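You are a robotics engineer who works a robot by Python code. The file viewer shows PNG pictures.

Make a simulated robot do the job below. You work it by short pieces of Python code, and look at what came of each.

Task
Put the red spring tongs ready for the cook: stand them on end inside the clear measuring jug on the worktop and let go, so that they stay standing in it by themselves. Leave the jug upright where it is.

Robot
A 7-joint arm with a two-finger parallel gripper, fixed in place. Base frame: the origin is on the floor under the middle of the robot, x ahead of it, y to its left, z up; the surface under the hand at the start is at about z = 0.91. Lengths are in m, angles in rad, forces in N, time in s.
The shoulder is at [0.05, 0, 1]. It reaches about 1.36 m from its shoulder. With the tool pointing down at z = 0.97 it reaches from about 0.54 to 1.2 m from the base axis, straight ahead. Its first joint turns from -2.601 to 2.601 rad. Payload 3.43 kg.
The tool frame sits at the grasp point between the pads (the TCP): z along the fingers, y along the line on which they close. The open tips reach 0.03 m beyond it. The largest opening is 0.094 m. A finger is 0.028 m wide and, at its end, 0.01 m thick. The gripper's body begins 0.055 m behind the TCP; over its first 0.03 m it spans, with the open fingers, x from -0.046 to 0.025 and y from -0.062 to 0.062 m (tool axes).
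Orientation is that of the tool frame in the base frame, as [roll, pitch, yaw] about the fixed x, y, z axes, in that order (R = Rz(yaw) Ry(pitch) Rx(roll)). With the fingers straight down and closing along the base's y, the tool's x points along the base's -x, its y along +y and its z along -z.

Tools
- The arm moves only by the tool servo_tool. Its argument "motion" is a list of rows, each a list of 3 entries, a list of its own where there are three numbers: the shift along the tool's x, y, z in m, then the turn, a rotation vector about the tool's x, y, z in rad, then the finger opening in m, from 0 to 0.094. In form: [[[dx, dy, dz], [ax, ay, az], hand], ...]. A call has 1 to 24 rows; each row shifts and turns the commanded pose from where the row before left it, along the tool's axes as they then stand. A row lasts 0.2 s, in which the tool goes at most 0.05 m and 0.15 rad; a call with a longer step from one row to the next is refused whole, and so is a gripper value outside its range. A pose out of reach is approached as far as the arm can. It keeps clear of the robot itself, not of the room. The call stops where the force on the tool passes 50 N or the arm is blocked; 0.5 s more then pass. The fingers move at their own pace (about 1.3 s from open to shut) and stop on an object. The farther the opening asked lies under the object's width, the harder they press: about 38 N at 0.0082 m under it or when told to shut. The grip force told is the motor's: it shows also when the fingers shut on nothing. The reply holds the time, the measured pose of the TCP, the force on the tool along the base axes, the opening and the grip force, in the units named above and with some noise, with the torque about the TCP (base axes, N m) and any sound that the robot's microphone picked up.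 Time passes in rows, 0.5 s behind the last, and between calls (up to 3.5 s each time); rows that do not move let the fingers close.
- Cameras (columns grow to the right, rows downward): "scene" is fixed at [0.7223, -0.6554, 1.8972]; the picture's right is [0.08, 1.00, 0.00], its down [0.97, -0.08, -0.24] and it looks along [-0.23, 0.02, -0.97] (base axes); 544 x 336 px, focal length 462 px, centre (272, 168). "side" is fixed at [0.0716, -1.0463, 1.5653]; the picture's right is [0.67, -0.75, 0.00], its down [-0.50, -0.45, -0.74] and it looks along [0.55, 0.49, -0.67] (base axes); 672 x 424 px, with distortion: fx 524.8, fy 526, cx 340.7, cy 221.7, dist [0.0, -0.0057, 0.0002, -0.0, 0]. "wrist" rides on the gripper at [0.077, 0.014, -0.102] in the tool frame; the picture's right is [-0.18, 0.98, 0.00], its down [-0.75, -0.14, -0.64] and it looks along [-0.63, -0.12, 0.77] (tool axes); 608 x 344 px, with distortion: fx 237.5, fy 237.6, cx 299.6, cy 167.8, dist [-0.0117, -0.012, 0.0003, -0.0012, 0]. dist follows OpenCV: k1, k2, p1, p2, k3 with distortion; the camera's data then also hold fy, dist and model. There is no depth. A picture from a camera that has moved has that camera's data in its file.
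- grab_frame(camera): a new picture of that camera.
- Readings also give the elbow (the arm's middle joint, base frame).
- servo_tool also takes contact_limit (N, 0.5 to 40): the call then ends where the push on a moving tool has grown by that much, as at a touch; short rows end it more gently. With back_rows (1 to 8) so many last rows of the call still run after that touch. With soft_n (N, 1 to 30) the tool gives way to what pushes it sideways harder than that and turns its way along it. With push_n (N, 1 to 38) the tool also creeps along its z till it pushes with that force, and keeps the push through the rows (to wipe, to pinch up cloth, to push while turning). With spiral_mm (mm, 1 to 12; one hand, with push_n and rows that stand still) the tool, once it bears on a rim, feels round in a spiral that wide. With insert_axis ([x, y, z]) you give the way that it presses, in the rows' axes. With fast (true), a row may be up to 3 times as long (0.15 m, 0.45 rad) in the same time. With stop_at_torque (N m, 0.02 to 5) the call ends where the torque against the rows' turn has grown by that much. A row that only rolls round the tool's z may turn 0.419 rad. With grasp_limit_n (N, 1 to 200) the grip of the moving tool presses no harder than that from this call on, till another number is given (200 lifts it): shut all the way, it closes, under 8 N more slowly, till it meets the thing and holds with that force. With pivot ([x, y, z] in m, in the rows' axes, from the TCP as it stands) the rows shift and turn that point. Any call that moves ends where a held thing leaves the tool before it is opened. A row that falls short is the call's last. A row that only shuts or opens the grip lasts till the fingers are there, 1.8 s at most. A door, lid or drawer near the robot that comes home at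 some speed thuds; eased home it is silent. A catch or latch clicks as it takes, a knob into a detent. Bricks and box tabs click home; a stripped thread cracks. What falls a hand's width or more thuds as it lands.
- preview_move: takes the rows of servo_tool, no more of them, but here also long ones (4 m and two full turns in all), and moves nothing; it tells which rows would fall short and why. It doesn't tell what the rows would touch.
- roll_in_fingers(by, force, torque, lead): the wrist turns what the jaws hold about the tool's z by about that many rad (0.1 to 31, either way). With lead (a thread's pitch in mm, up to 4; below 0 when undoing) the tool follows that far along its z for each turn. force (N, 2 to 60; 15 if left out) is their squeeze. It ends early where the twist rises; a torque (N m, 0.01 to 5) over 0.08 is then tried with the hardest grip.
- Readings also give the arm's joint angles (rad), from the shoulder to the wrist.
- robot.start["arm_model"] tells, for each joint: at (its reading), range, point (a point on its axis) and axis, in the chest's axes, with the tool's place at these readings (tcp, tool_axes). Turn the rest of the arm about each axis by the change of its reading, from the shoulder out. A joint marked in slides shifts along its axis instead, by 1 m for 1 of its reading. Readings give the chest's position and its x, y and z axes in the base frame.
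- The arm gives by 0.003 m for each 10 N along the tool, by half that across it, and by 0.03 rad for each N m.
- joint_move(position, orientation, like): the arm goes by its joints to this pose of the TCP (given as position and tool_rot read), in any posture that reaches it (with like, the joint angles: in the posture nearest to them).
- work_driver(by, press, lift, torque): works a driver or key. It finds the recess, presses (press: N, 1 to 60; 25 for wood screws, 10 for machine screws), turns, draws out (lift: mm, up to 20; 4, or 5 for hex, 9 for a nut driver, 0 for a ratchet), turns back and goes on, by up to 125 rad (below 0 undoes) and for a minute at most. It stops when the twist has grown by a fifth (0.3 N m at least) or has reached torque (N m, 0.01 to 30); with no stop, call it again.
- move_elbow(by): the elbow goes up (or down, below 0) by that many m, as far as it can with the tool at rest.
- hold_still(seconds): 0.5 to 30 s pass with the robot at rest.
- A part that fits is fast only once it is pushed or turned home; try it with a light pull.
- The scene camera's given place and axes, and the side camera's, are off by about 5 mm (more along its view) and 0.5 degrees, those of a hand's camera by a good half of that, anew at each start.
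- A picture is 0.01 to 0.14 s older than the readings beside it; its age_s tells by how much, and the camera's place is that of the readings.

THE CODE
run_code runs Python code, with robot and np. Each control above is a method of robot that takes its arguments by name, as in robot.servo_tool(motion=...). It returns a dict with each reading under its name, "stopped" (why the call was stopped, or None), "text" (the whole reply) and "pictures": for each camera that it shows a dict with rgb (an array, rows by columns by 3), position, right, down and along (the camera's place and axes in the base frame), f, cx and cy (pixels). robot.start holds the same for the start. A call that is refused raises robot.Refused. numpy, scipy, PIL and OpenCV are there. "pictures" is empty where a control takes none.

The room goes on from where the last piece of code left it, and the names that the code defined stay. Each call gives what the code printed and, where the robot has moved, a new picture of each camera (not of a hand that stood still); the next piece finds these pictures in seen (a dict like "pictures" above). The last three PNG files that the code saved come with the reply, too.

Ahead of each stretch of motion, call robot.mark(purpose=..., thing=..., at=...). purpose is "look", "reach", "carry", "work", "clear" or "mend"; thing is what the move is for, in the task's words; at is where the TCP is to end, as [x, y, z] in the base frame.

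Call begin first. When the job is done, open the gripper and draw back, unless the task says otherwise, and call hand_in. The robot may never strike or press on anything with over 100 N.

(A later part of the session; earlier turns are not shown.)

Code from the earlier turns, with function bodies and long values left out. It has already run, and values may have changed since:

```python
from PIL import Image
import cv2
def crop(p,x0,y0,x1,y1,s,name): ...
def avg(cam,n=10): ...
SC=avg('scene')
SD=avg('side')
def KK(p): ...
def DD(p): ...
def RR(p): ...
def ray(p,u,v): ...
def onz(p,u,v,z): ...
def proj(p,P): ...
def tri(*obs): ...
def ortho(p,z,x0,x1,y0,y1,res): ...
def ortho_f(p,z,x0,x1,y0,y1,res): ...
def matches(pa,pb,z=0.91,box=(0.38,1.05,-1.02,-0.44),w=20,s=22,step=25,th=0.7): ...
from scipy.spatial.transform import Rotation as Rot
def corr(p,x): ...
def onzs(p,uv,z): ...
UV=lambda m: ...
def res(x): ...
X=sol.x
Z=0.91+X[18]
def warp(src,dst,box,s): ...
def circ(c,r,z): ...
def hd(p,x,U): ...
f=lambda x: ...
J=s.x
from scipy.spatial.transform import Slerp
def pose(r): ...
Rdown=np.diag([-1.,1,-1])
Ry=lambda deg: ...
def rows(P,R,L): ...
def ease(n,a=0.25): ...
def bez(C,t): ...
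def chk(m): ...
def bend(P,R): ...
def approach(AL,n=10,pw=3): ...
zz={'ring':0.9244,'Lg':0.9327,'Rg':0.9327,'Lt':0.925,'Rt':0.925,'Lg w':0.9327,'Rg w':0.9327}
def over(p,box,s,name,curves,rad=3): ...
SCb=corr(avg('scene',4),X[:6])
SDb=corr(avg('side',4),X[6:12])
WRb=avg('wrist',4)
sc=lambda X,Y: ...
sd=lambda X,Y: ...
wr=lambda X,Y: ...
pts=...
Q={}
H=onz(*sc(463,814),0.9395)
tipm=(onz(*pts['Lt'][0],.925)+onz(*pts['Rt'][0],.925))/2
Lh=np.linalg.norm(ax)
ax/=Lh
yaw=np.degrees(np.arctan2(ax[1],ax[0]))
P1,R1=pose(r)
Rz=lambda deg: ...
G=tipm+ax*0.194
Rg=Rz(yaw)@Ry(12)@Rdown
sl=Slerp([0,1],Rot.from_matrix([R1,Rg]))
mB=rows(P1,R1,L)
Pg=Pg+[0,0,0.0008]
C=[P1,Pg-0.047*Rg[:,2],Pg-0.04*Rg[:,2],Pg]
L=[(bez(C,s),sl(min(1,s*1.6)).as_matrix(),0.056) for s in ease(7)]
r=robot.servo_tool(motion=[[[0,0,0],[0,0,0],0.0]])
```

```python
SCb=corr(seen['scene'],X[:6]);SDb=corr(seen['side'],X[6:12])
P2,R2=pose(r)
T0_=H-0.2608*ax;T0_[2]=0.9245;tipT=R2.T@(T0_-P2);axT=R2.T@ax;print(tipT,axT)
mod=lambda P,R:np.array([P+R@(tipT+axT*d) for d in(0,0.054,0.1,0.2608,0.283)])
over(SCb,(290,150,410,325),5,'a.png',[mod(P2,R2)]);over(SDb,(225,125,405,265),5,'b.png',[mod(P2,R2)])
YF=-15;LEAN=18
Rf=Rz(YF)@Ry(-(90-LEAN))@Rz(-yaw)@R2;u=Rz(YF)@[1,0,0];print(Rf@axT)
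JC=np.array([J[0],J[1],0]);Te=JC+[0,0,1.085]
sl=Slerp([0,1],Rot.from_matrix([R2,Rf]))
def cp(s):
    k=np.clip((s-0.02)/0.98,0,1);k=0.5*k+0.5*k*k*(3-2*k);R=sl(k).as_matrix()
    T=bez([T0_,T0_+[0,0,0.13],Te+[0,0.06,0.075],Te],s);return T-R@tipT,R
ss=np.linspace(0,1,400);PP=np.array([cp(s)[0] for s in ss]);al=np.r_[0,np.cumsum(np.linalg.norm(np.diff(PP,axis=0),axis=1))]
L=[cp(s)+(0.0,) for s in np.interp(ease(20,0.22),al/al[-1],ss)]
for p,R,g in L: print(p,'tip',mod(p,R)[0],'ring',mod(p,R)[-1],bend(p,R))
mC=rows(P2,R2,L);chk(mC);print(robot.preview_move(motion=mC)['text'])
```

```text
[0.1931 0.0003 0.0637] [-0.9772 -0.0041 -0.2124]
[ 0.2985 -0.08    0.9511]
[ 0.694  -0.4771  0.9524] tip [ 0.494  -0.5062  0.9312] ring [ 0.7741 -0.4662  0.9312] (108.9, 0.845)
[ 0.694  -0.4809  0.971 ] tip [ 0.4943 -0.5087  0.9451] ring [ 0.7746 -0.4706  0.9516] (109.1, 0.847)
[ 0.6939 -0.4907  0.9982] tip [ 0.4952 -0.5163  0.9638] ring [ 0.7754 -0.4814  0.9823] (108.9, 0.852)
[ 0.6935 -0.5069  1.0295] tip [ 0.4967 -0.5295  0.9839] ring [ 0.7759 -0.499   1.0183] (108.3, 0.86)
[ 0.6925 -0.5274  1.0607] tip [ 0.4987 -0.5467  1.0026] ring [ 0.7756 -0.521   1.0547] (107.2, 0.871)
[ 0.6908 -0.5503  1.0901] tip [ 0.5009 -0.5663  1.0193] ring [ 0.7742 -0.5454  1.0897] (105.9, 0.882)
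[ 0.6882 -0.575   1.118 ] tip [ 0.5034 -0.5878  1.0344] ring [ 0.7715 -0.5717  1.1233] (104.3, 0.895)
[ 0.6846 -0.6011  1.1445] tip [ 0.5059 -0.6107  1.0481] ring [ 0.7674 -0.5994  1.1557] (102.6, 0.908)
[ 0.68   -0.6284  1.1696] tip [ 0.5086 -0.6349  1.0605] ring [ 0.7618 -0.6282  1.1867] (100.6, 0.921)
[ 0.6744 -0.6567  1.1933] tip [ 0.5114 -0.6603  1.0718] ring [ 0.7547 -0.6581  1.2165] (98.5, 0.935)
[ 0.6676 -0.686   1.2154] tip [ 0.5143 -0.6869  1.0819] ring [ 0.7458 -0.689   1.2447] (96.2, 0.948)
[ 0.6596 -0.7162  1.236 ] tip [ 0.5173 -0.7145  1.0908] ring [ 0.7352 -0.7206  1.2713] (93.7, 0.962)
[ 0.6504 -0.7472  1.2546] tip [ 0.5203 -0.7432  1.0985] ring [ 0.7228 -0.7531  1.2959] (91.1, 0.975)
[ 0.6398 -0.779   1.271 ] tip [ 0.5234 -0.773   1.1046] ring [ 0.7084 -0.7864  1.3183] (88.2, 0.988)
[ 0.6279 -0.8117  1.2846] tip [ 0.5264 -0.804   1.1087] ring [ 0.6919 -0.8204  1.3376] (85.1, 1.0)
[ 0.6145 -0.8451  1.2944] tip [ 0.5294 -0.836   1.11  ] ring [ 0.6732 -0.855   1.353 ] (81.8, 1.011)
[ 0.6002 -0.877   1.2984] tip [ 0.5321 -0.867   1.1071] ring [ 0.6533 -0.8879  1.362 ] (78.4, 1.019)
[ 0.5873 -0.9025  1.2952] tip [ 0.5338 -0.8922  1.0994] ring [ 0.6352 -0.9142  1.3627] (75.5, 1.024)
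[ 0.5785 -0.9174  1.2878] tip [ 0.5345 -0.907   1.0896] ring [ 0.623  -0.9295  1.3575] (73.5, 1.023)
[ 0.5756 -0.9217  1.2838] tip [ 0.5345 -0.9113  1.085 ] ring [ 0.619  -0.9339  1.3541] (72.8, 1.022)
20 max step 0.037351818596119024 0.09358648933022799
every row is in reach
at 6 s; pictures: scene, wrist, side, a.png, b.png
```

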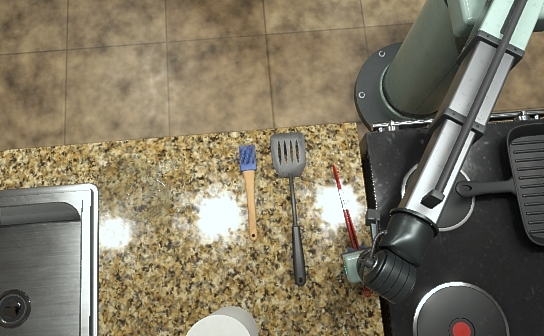

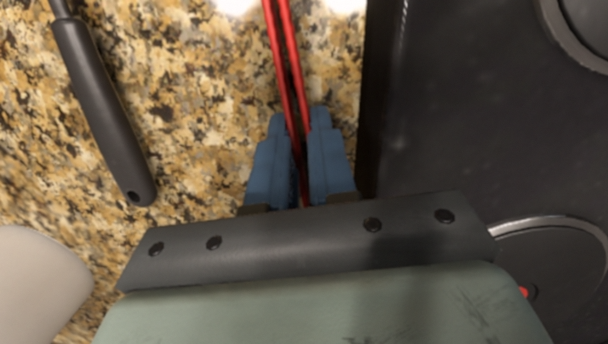

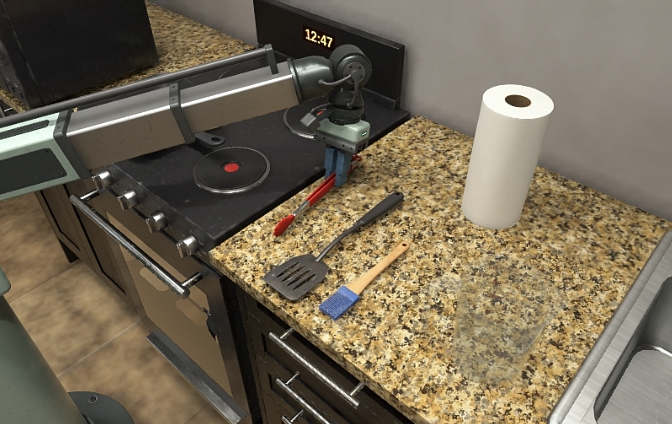

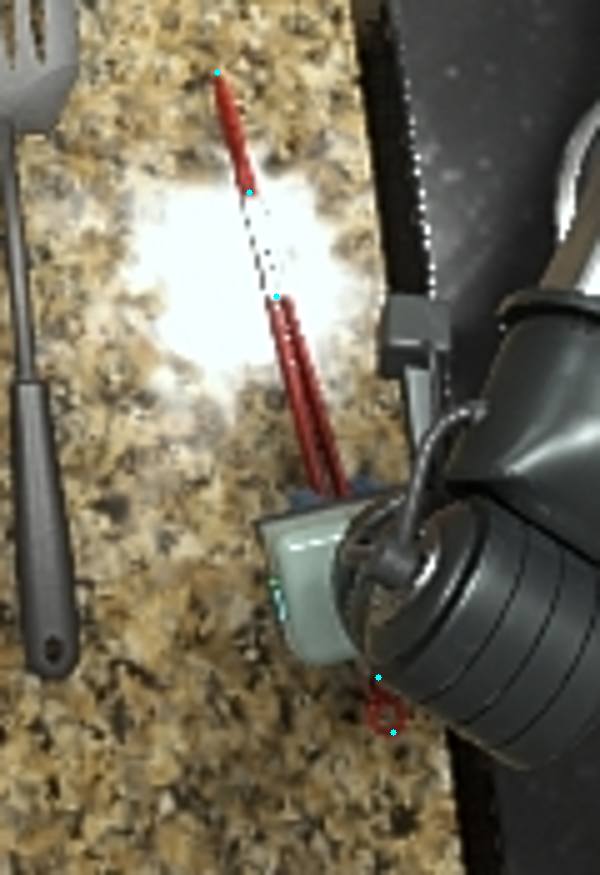

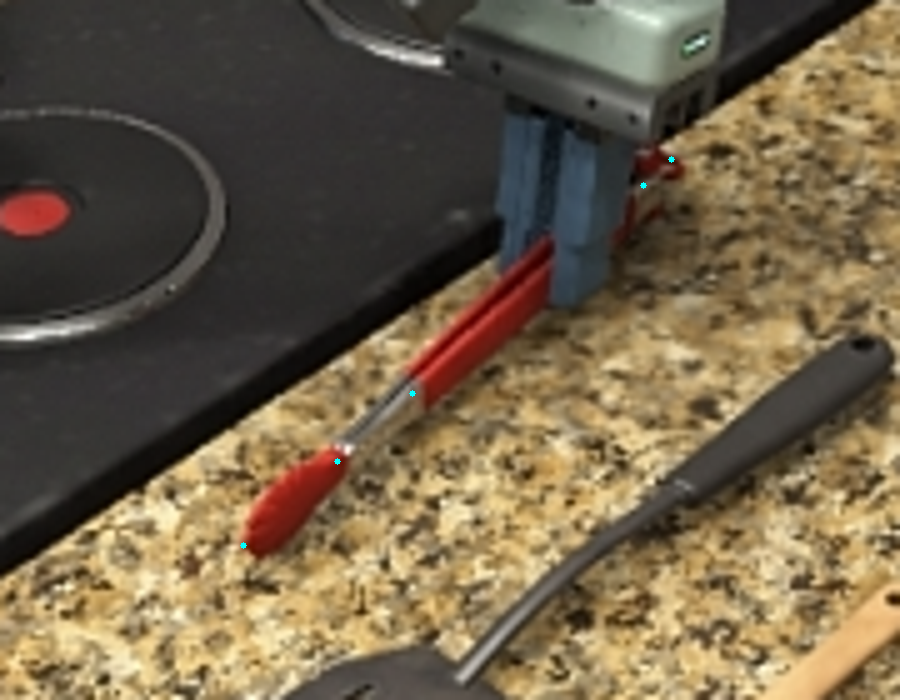

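```python
Pend=JC-0.013*u+[0,0,0.915]-Rf@tipT
robot.mark(purpose='carry',thing='red spring tongs',at=[float(v) for v in Pend])
r=robot.servo_tool(motion=mC);print(r['text'])
SCb=corr(avg('scene',4),X[:6]);SDb=corr(avg('side',4),X[6:12]);WRb=avg('wrist',3)
P3,R3=pose(r);print(mod(P3,R3))
cv=[circ(J[:2],J[2],Z)[::12],circ(J[:2],J[3],Z+J[4])[::12],mod(P3,R3)]
over(SCb,(30,100,210,250),5,'a.png',cv,2);over(SDb,(410,60,672,410),3,'b.png',cv,2)
```

```text
t: 10.7
position: [0.5726, -0.9205, 1.2852]
tool_rot: [-3.127, 1.044, 2.891]
force: [0.4, -0.1, -2.2]
moment: [-0.03, 0.01, 0.02]
finger_gap: 0.013
grasp_force: 38.3
joint angles: [1.183, 1.957, 0.257, 0.264, 0.801, -1.267, -0.887]
elbow: [0.3688, -0.7863, 1.347]
joints allow a turn about the tool's z of: [3.84, -2.094]
chest position: [0.0005, -0.0009, 1.0002]
chest axes: [[1.0, -0.0001, 0.0], [0.0001, 1.0, 0.0001], [0.0, -0.0001, 1.0]]
scene 0.5978718364933805 None
side 0.6022802942406857 None
wrist 3.2250889690836972 None
[[ 0.5317 -0.9107  1.0863]
 [ 0.5478 -0.9149  1.1377]
 [ 0.5615 -0.9184  1.1815]
 [ 0.6094 -0.9308  1.3345]
 [ 0.616  -0.9326  1.3556]]
at 11 s; pictures: scene, wrist, side, a.png, b.png
```

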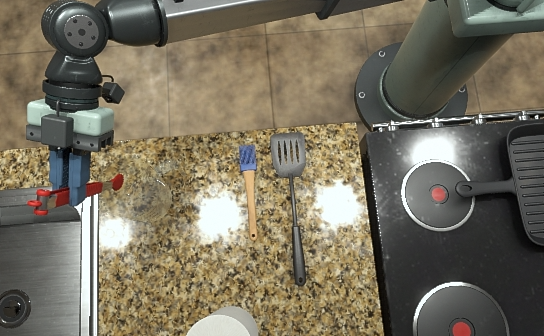

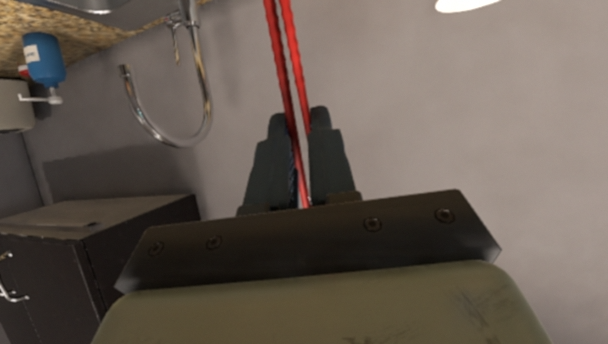

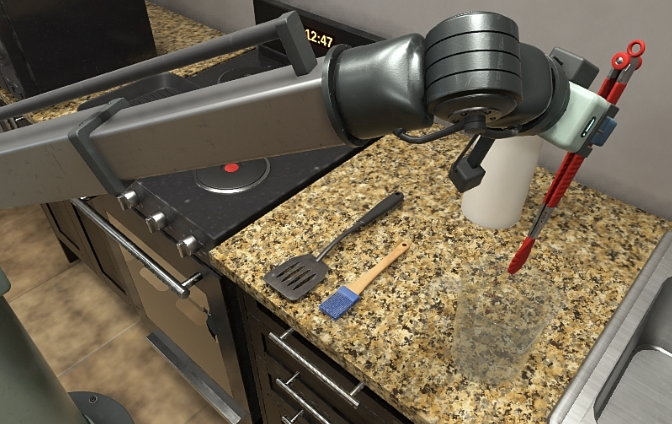

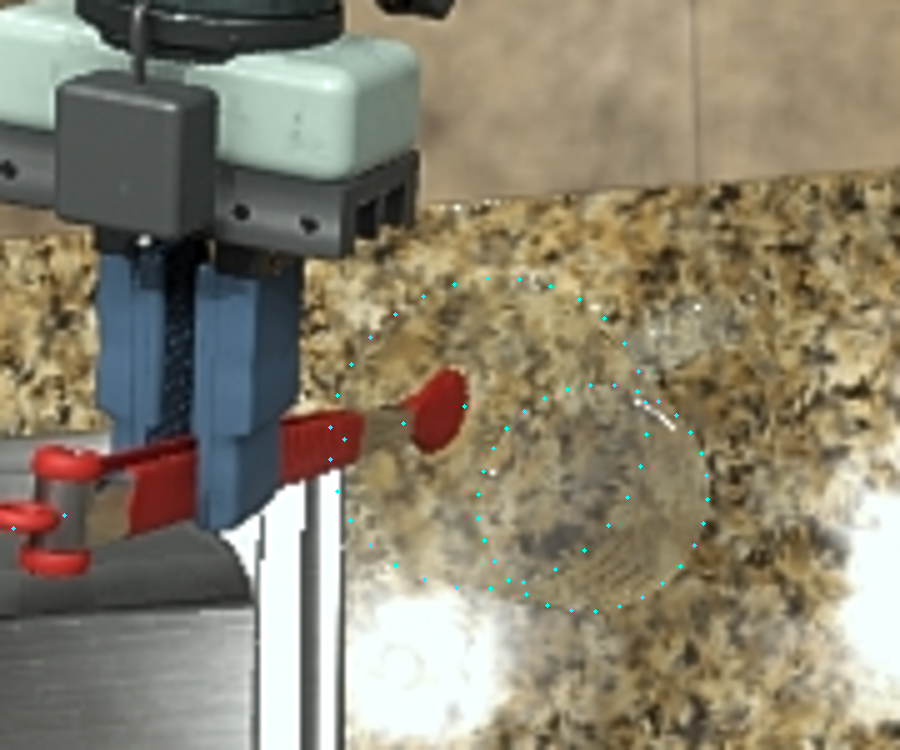

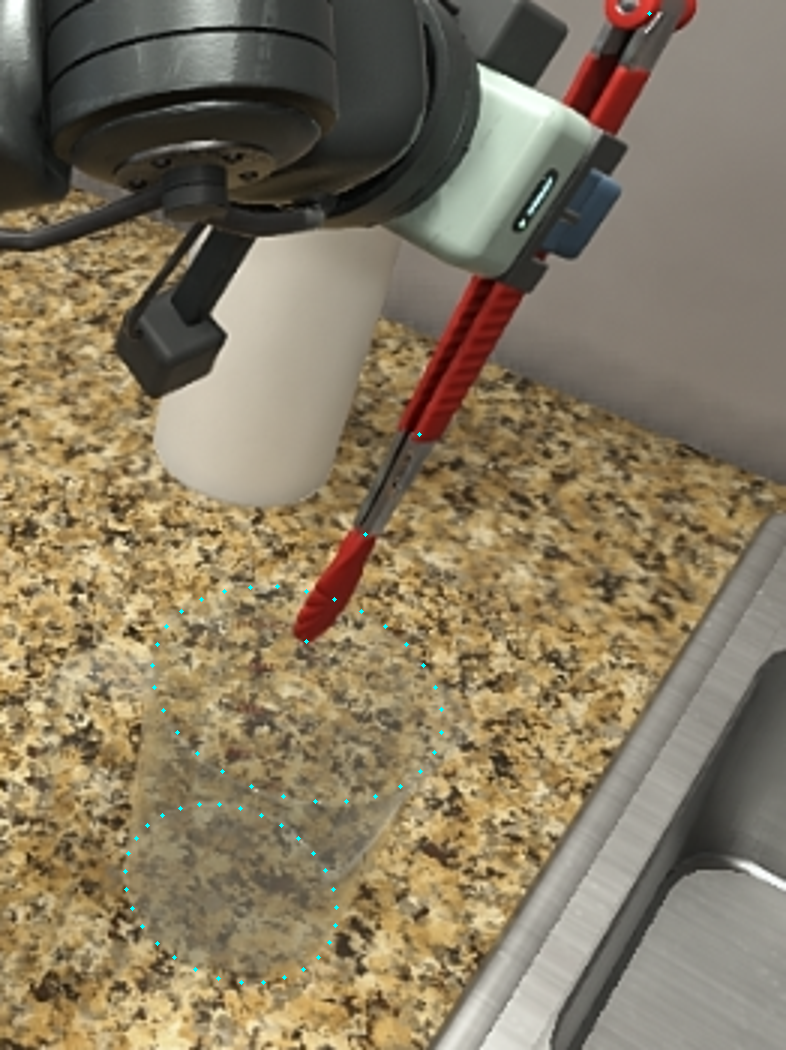

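```python
Pn=JC-0.013*u+[0,0,0.932]-Rf@tipT
sl=Slerp([0,1],Rot.from_matrix([R3,Rf]))
L=[(P3+(Pn-P3)*s,sl(s).as_matrix(),0.0) for s in ease(9,0.3)]
mD=rows(P3,R3,L);chk(mD);t=robot.preview_move(motion=mD)['text'];print(t)
if 'every row' in t:
    r=robot.servo_tool(motion=mD);print(r['text']);P4,R4=pose(r);print(mod(P4,R4)[0])
    if r['stopped'] is None and np.linalg.norm(np.array(r['force'])-[0,0,-1.5])<2.5:
        d=JC-0.013*u+[0,0,0.908]-mod(P4,R4)[0]
        L=[(P4+d*k/8,R4,0.0) for k in range(1,9)]
        r=robot.servo_tool(motion=rows(P4,R4,L),contact_limit=2.5);print(r['text']);P4,R4=pose(r);print(mod(P4,R4)[0])
SCb=corr(avg('scene',4),X[:6]);SDb=corr(avg('side',4),X[6:12])
cv=[circ(J[:2],J[2],Z)[::12],circ(J[:2],J[3],Z+J[4])[::12],mod(P4,R4)]
over(SCb,(30,100,210,250),5,'a.png',cv,2);over(SDb,(410,140,640,410),4,'b.png',cv,2)
```

```text
9 max step 0.021980467934823278 0.0005911016211771368
every row is in reach
t: 12.8
position: [0.5631, -0.9189, 1.1273]
tool_rot: [-3.138, 1.044, 2.878]
force: [-0.4, 0.4, -1.1]
moment: [-0.01, -0.01, -0.03]
finger_gap: 0.013
grasp_force: 38.0
joint angles: [1.192, 1.81, 0.23, 0.237, 0.846, -1.176, -1.002]
elbow: [0.3605, -0.7803, 1.2052]
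joints allow a turn about the tool's z of: [4.014, -1.92]
chest position: [0.0005, -0.0009, 1.0002]
chest axes: [[1.0, 0.0, -0.0001], [0.0, 1.0, 0.0001], [0.0001, -0.0001, 1.0]]
[ 0.5225 -0.9079  0.9284]
t: 14.8
position: [0.5622, -0.9175, 1.1142]
tool_rot: [-3.138, 1.044, 2.878]
force: [-1.0, -0.9, -0.7]
moment: [0.0, 0.04, -0.01]
finger_gap: 0.013
grasp_force: 37.8
joint angles: [1.194, 1.798, 0.229, 0.236, 0.85, -1.168, -1.012]
elbow: [0.3586, -0.7803, 1.1933]
joints allow a turn about the tool's z of: [4.014, -1.92]
chest position: [0.0005, -0.0008, 1.0002]
chest axes: [[1.0, 0.0, 0.0], [0.0, 1.0, 0.0], [0.0, 0.0, 1.0]]
stopped in row 8: the force on the tool changed by as much as was asked; the commanded pose now lies on the row's line, as far along as the tool got
[ 0.5216 -0.9065  0.9153]
scene 0.5986319147903983 None
side 0.6024017803915145 None
at 15 s; pictures: scene, wrist, side, a.png, b.png
```

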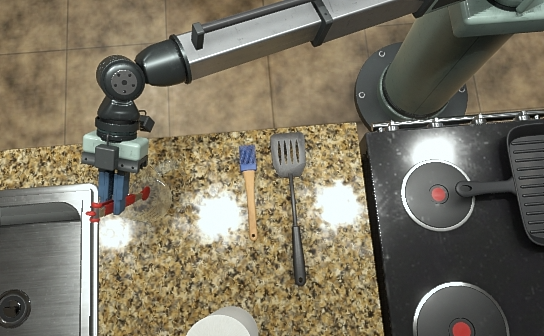

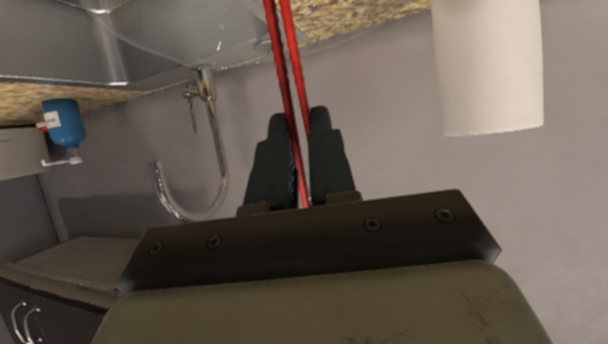

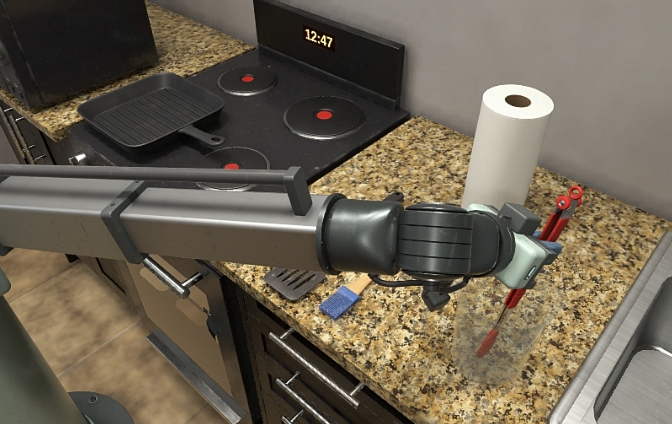

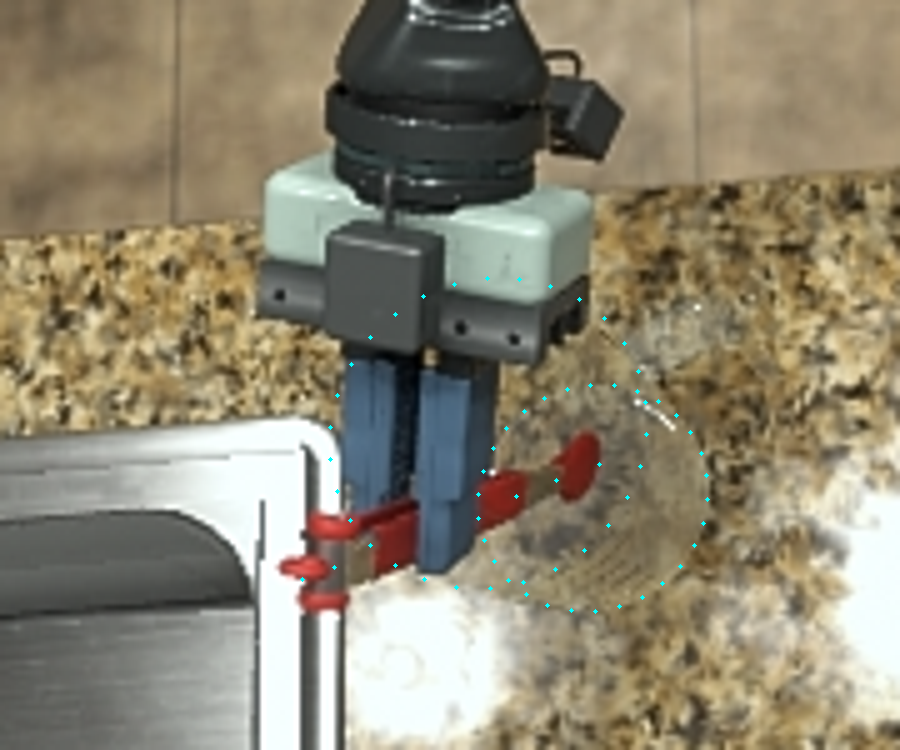

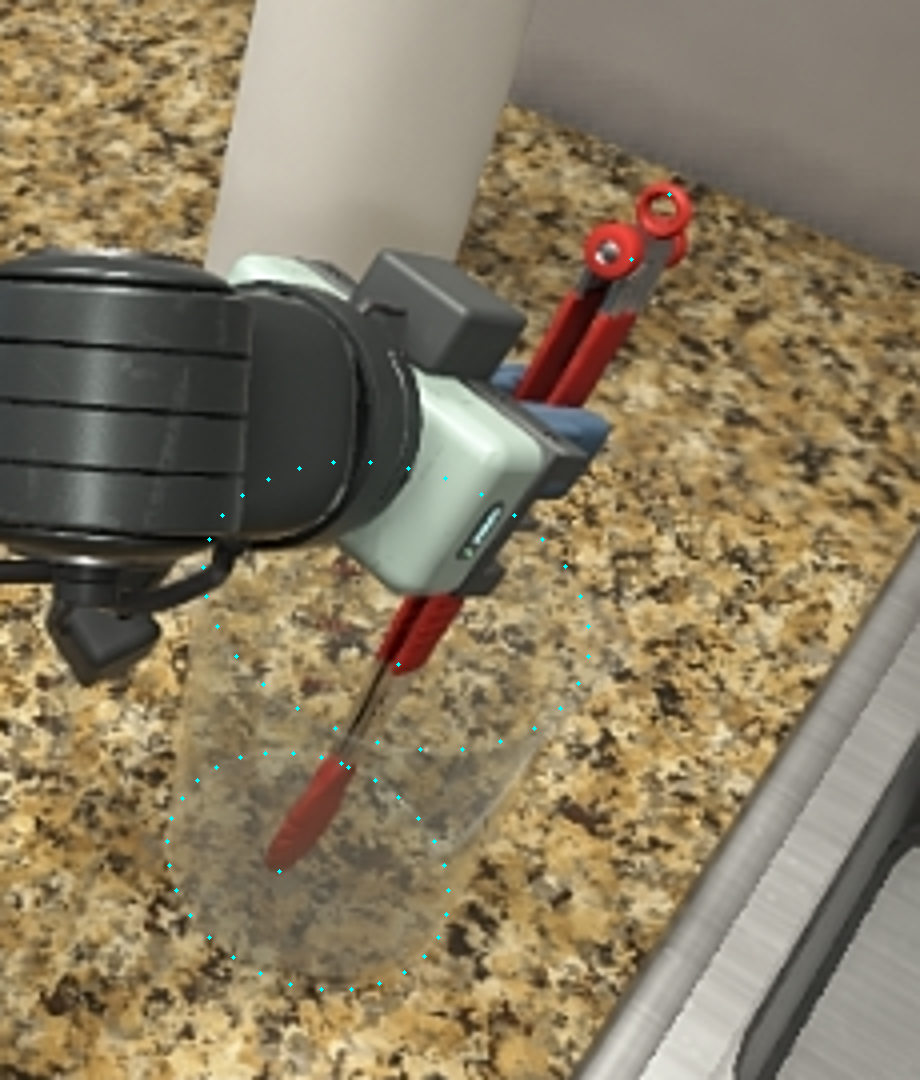

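```python
Pc=P4-0.11*R4[:,2]+[0,0,0.03]
robot.mark(purpose='clear',thing='red spring tongs',at=[float(v) for v in Pc])
r=robot.servo_tool(motion=[[[0,0,0],[0,0,0],g] for g in(0.018,0.027,0.037,0.065)]);print(r['text'])
SCb=corr(avg('scene',3),X[:6]);SDb=corr(avg('side',3),X[6:12])
over(SCb,(30,100,210,250),5,'a.png',cv,2);over(SDb,(410,140,640,410),4,'b.png',cv,2)
```

```text
t: 17.2
position: [0.5623, -0.9176, 1.1143]
tool_rot: [-3.136, 1.044, 2.88]
force: [-0.1, -0.6, 1.0]
mean force: [0.15, -0.03, -0.02]
moment: [0.04, 0.02, 0.0]
finger_gap: 0.0655
grasp_force: 0.1
joint angles: [1.194, 1.798, 0.229, 0.236, 0.85, -1.168, -1.014]
elbow: [0.3586, -0.7803, 1.1933]
joints allow a turn about the tool's z of: [4.014, -1.92]
chest position: [0.0005, -0.0008, 1.0002]
chest axes: [[1.0, 0.0, 0.0], [0.0, 1.0, 0.0], [0.0, 0.0, 1.0]]
scene 0.5335967365598486 None
side 0.5375574238911053 None
at 17 s; pictures: scene, wrist, side, a.png, b.png
```

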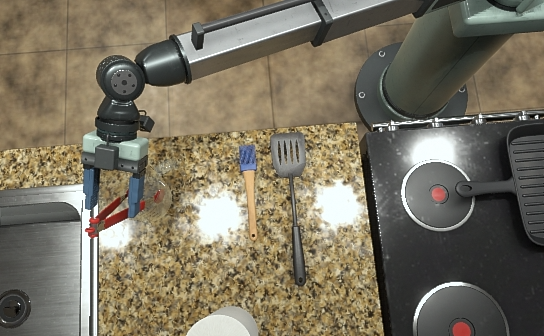

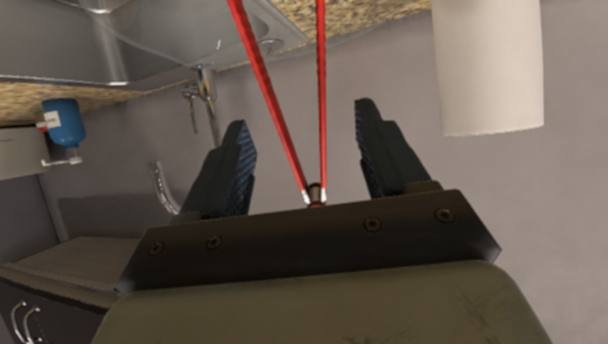

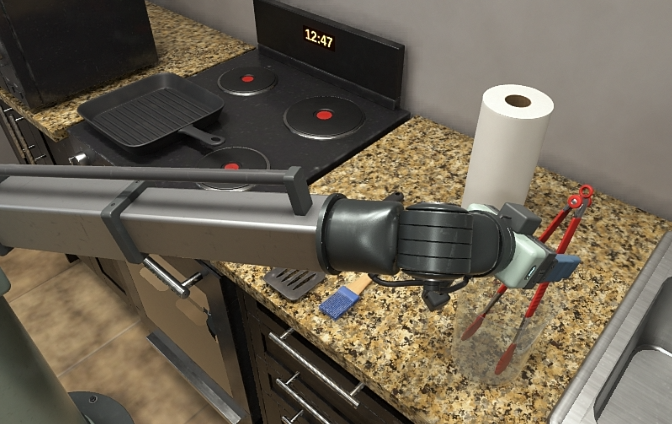

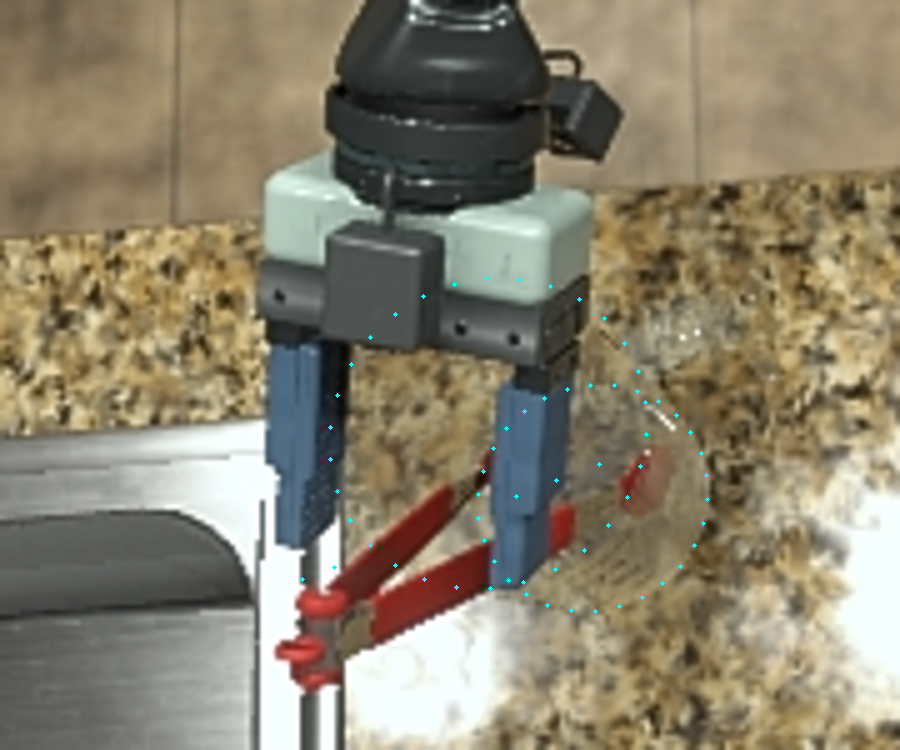

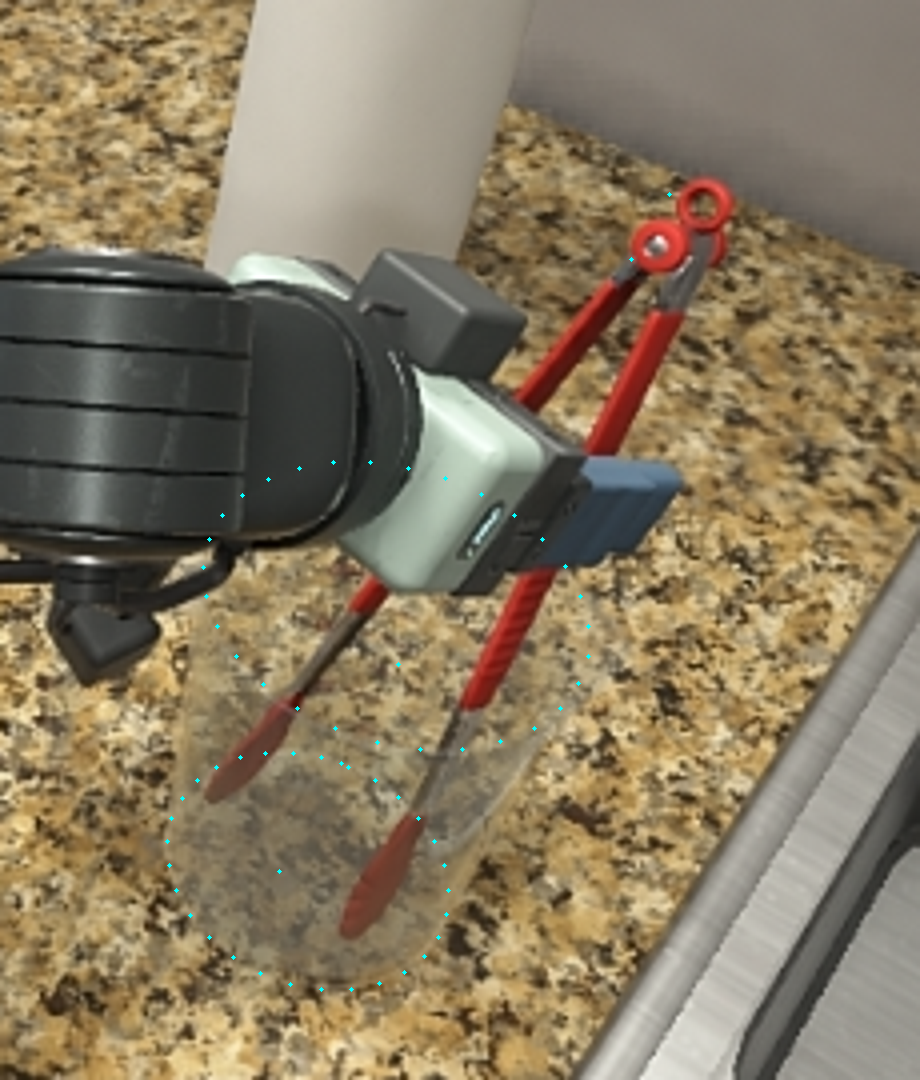

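```python
prevSD=SDb
P5,R5=pose(r)
L=[(bez([P5,P5-0.06*R5[:,2],Pc],s),R5,0.094) for s in ease(6,0.35)]
mE=rows(P5,R5,L);chk(mE);t=robot.preview_move(motion=mE)['text'];print(t)
if 'every row' in t:
    r=robot.servo_tool(motion=mE);print(r['text'])
SCb=corr(avg('scene',3),X[:6]);SDb=corr(avg('side',3),X[6:12])
over(SCb,(30,100,210,250),5,'a.png',cv[:2],2);over(SDb,(410,140,640,410),4,'b.png',cv[:2],2)
def redc(p):
    a=p['f32'][180:212,565:600];w=np.clip(a[...,0]-2*a[...,1],0,None);yy,xx=np.mgrid[:a.shape[0],:a.shape[1]];return (w*xx).sum()/w.sum(),(w*yy).sum()/w.sum()
print(redc(prevSD),redc(SDb))
```

```text
6 max step 0.02909450152239438 0.0
every row is in reach
t: 18.8
position: [0.4717, -0.8922, 1.2017]
tool_rot: [-3.136, 1.043, 2.88]
force: [-0.3, -0.7, 0.0]
moment: [0.0, -0.02, -0.01]
finger_gap: 0.0941
grasp_force: 0.1
joint angles: [1.279, 1.899, 0.213, 0.22, 0.866, -1.299, -0.988]
elbow: [0.2756, -0.7572, 1.2709]
joints allow a turn about the tool's z of: [4.014, -1.92]
chest position: [0.0005, -0.0008, 1.0002]
chest axes: [[1.0, 0.0, 0.0], [0.0, 1.0, 0.0], [0.0, 0.0, 1.0]]
scene 0.5328186611149061 None
side 0.53671124796524 None
(np.float64(14.951688374336713), np.float64(17.54833574529667)) (np.float64(14.856326393391445), np.float64(17.599884734529212))
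at 19 s; pictures: scene, wrist, side, a.png, b.png
```

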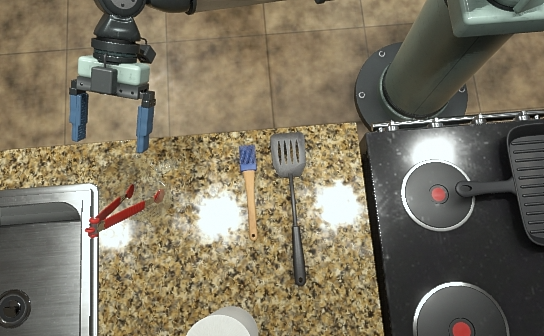

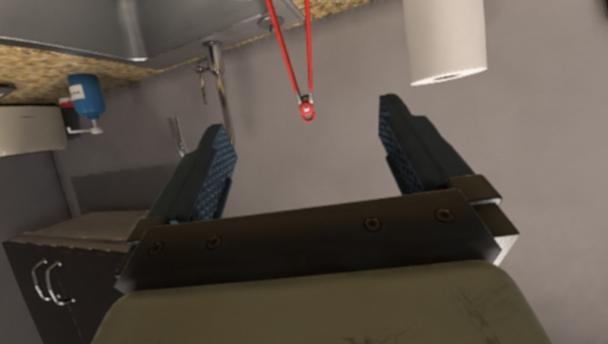

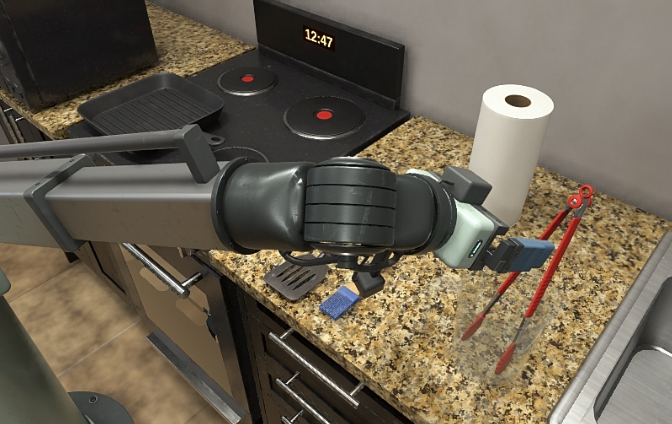

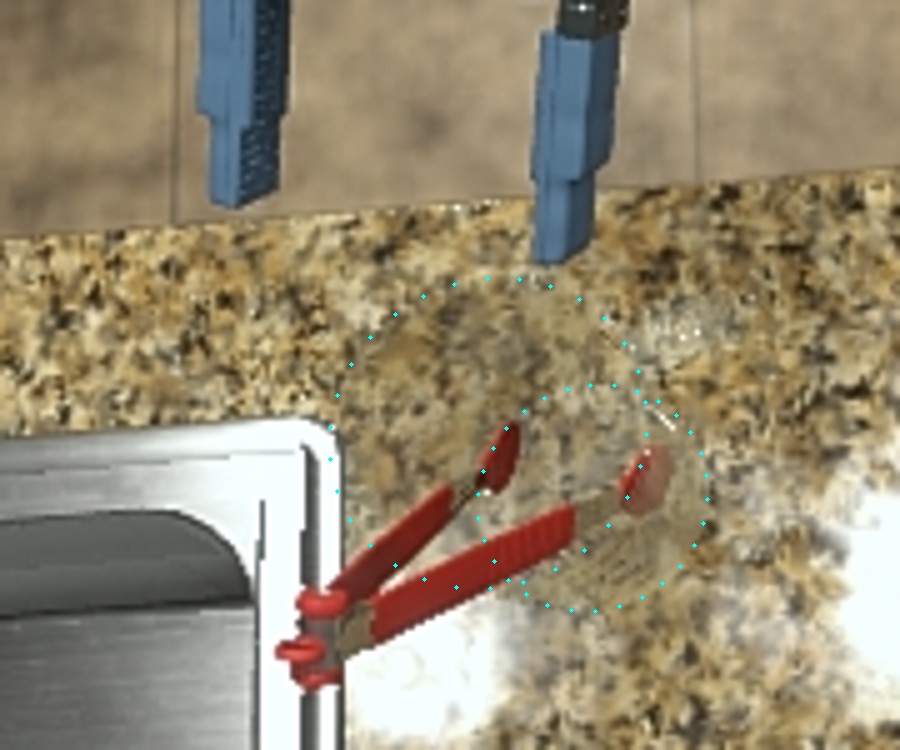

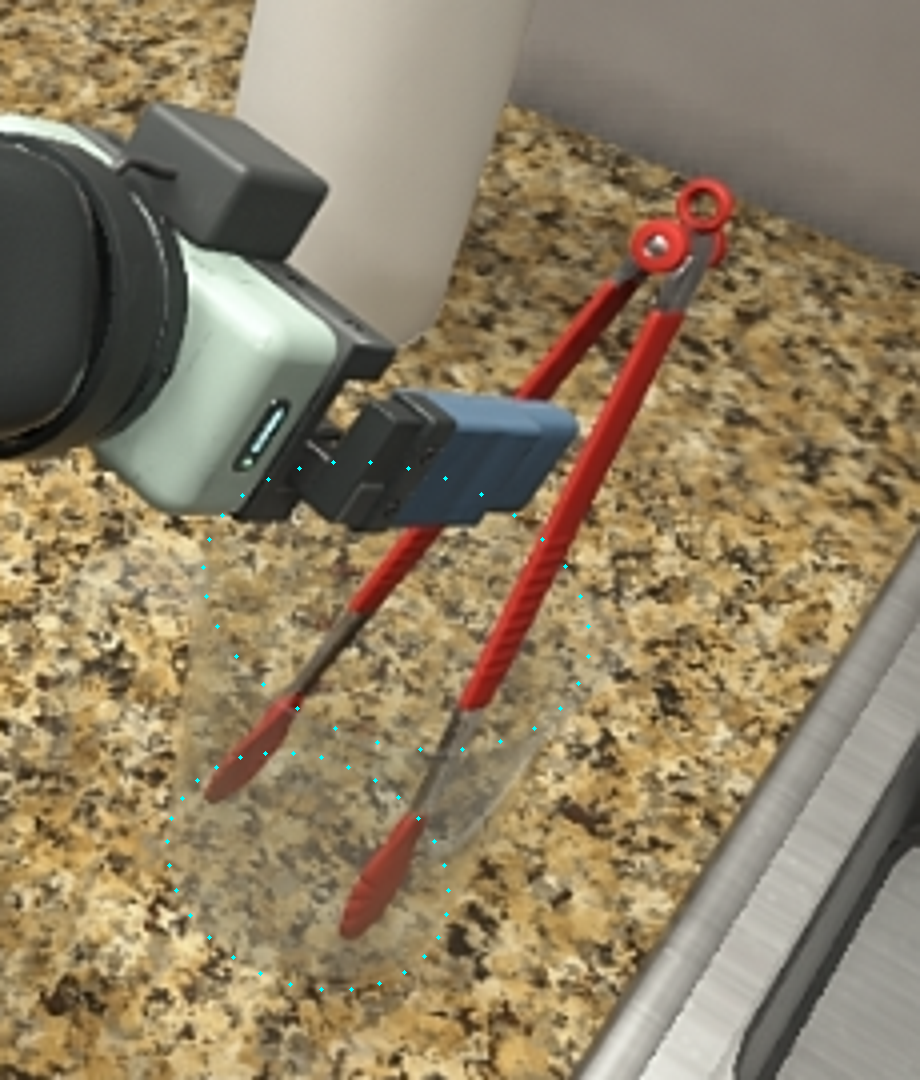

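```python
def dimg(a,b,box,s,name):
    D=np.abs(a['f32']-b['f32']).mean(2);q=dict(a);q['rgb']=np.repeat(np.clip(D*12,0,255).astype(np.uint8)[...,None],3,2);over(q,box,s,name,cv[:2],2)
dimg(SCb,SC,(80,130,210,240),7,'a.png');dimg(SDb,SD,(410,230,600,410),5,'b.png')
A,B=warp(SCb,SDb,(400,230,600,410),5);g=lambda I,s:cv2.GaussianBlur(I,(0,0),s)
im=np.clip(128+2.5*(g(B,7)-g(A,4.5)),0,255).astype(np.uint8)
for C_ in cv[:2]:
    for w in (proj(SDb,C_)-[400,230])*5: cv2.circle(im,(int(w[0]),int(w[1])),2,(0,255,255),-1)
Image.fromarray(im).save('c.png')
ring=tri((SCb,30+298/5,100+651/5),(SDb,410+705/4,140+205/4));t1=tri((SCb,30+515/5,100+432/5),(SDb,410+348/4,140+937/4));t2=tri((SCb,30+668/5,100+462/5),(SDb,410+210/4,140+800/4))
print(ring,t1,t2);v=ring[0]-(t1[0]+t2[0])/2;print('lean',np.degrees(np.arccos(v[2]/np.linalg.norm(v))))
```

```text
(array([ 0.6259, -0.9362,  1.1719]), [np.float64(4.992483169733014e-05), np.float64(4.992483169756956e-05)]) (array([ 0.5069, -0.9397,  0.926 ]), [np.float64(3.2441057463205706e-05), np.float64(3.24410574630431e-05)]) (array([ 0.5248, -0.8746,  0.9245]), [np.float64(0.0004733154255756735), np.float64(0.0004733154255754112)])
lean 24.78774058232078
at 19 s; pictures: a.png, b.png, c.png
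```

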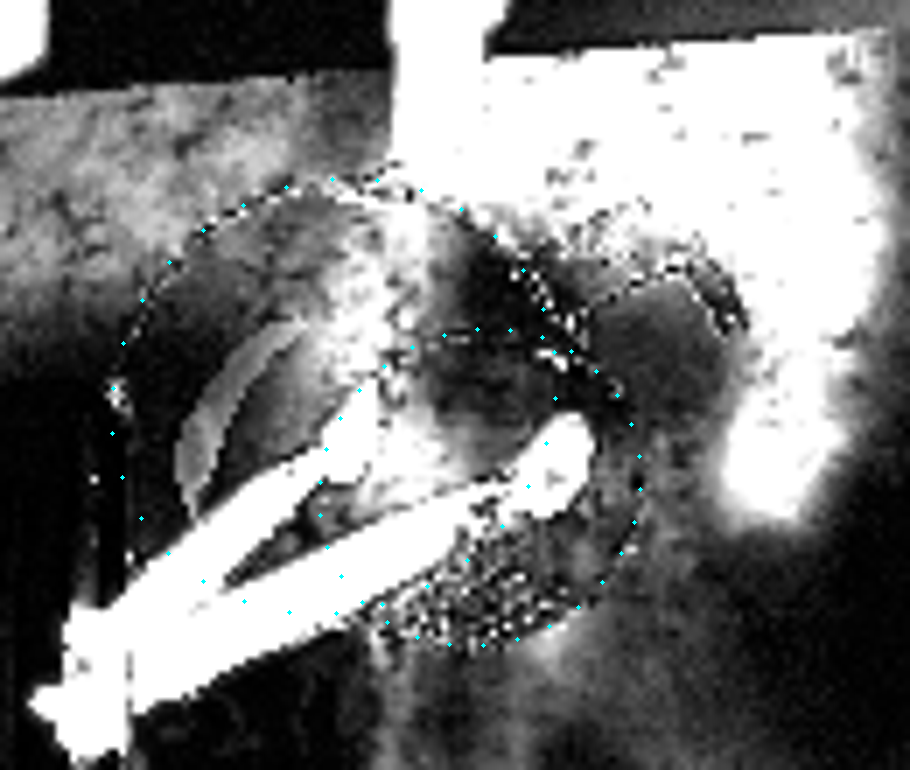

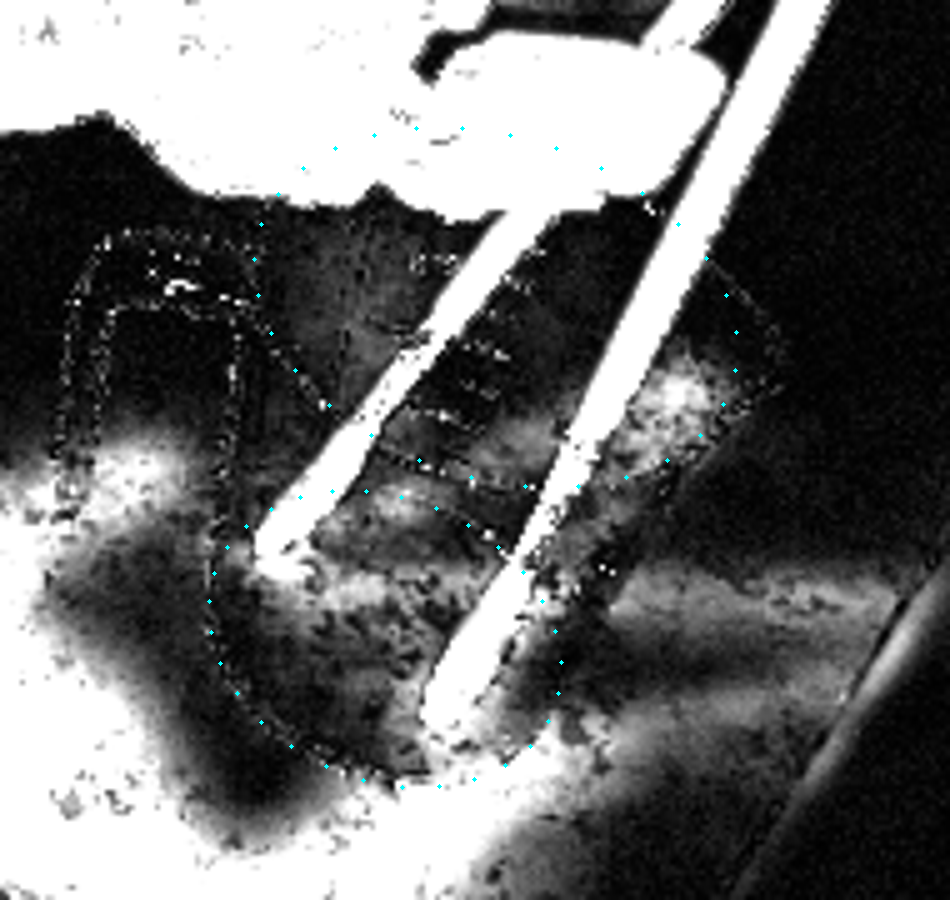

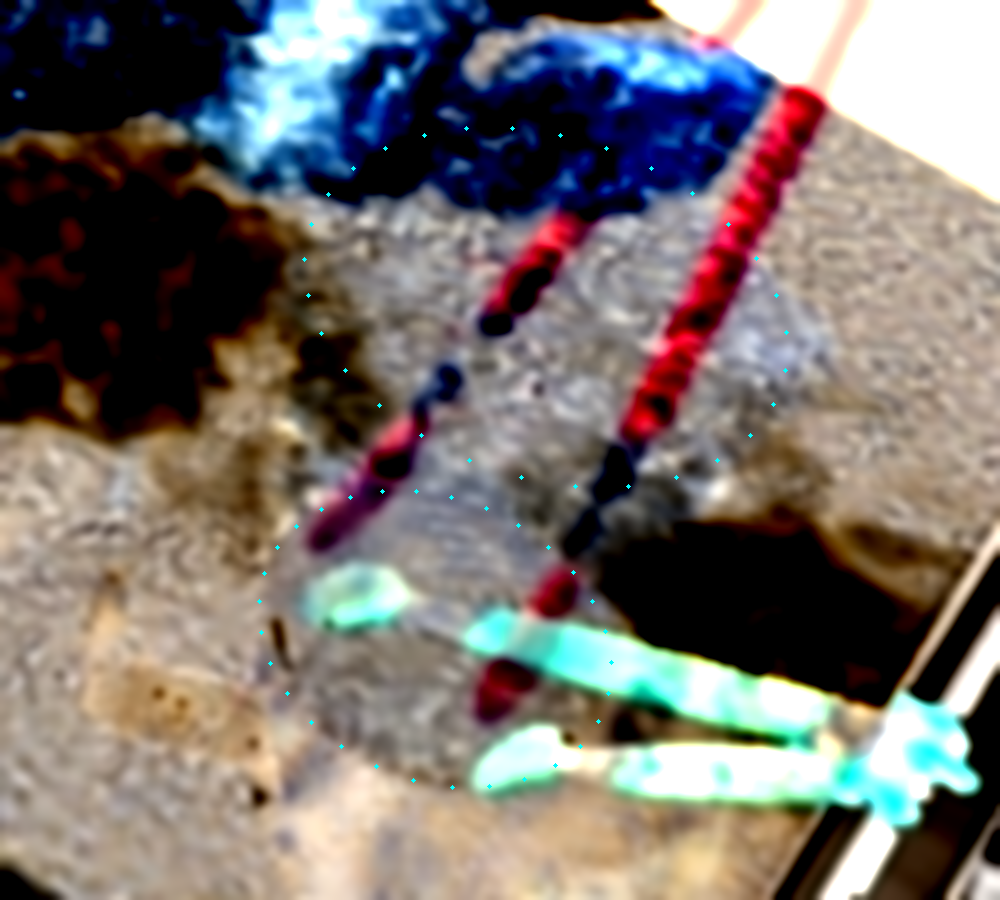

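```python
ring0=tri((SCb,30+303/5,100+567/5),(SDb,410+663/4,140+208/4));tip0=tri((SCb,30+598/5,100+460/5),(SDb,410+276/4,140+868/4));print(ring0,tip0,mod(P4,R4)[0])
v0=ring0[0]-tip0[0];print(np.linalg.norm(v0),np.degrees(np.arccos(v0[2]/np.linalg.norm(v0))),np.linalg.norm(v))
crop(SDb,445,300,545,395,10,'a.png');crop(SCb,110,165,185,230,12,'b.png')
WRb=avg('wrist',5);crop(WRb,200,0,400,140,5,'c.png')
```

```text
(array([ 0.6013, -0.9308,  1.1825]), [np.float64(6.0476852764995406e-05), np.float64(6.047685276493681e-05)]) (array([ 0.5202, -0.906 ,  0.9182]), [np.float64(0.0005398870575774767), np.float64(0.0005398870575776406)]) [ 0.5216 -0.9065  0.9153]
0.27755709692852576 17.808683342323445 0.27161462215395576
wrist 3.4212766859976824 None
at 19 s; pictures: a.png, b.png, c.png
```

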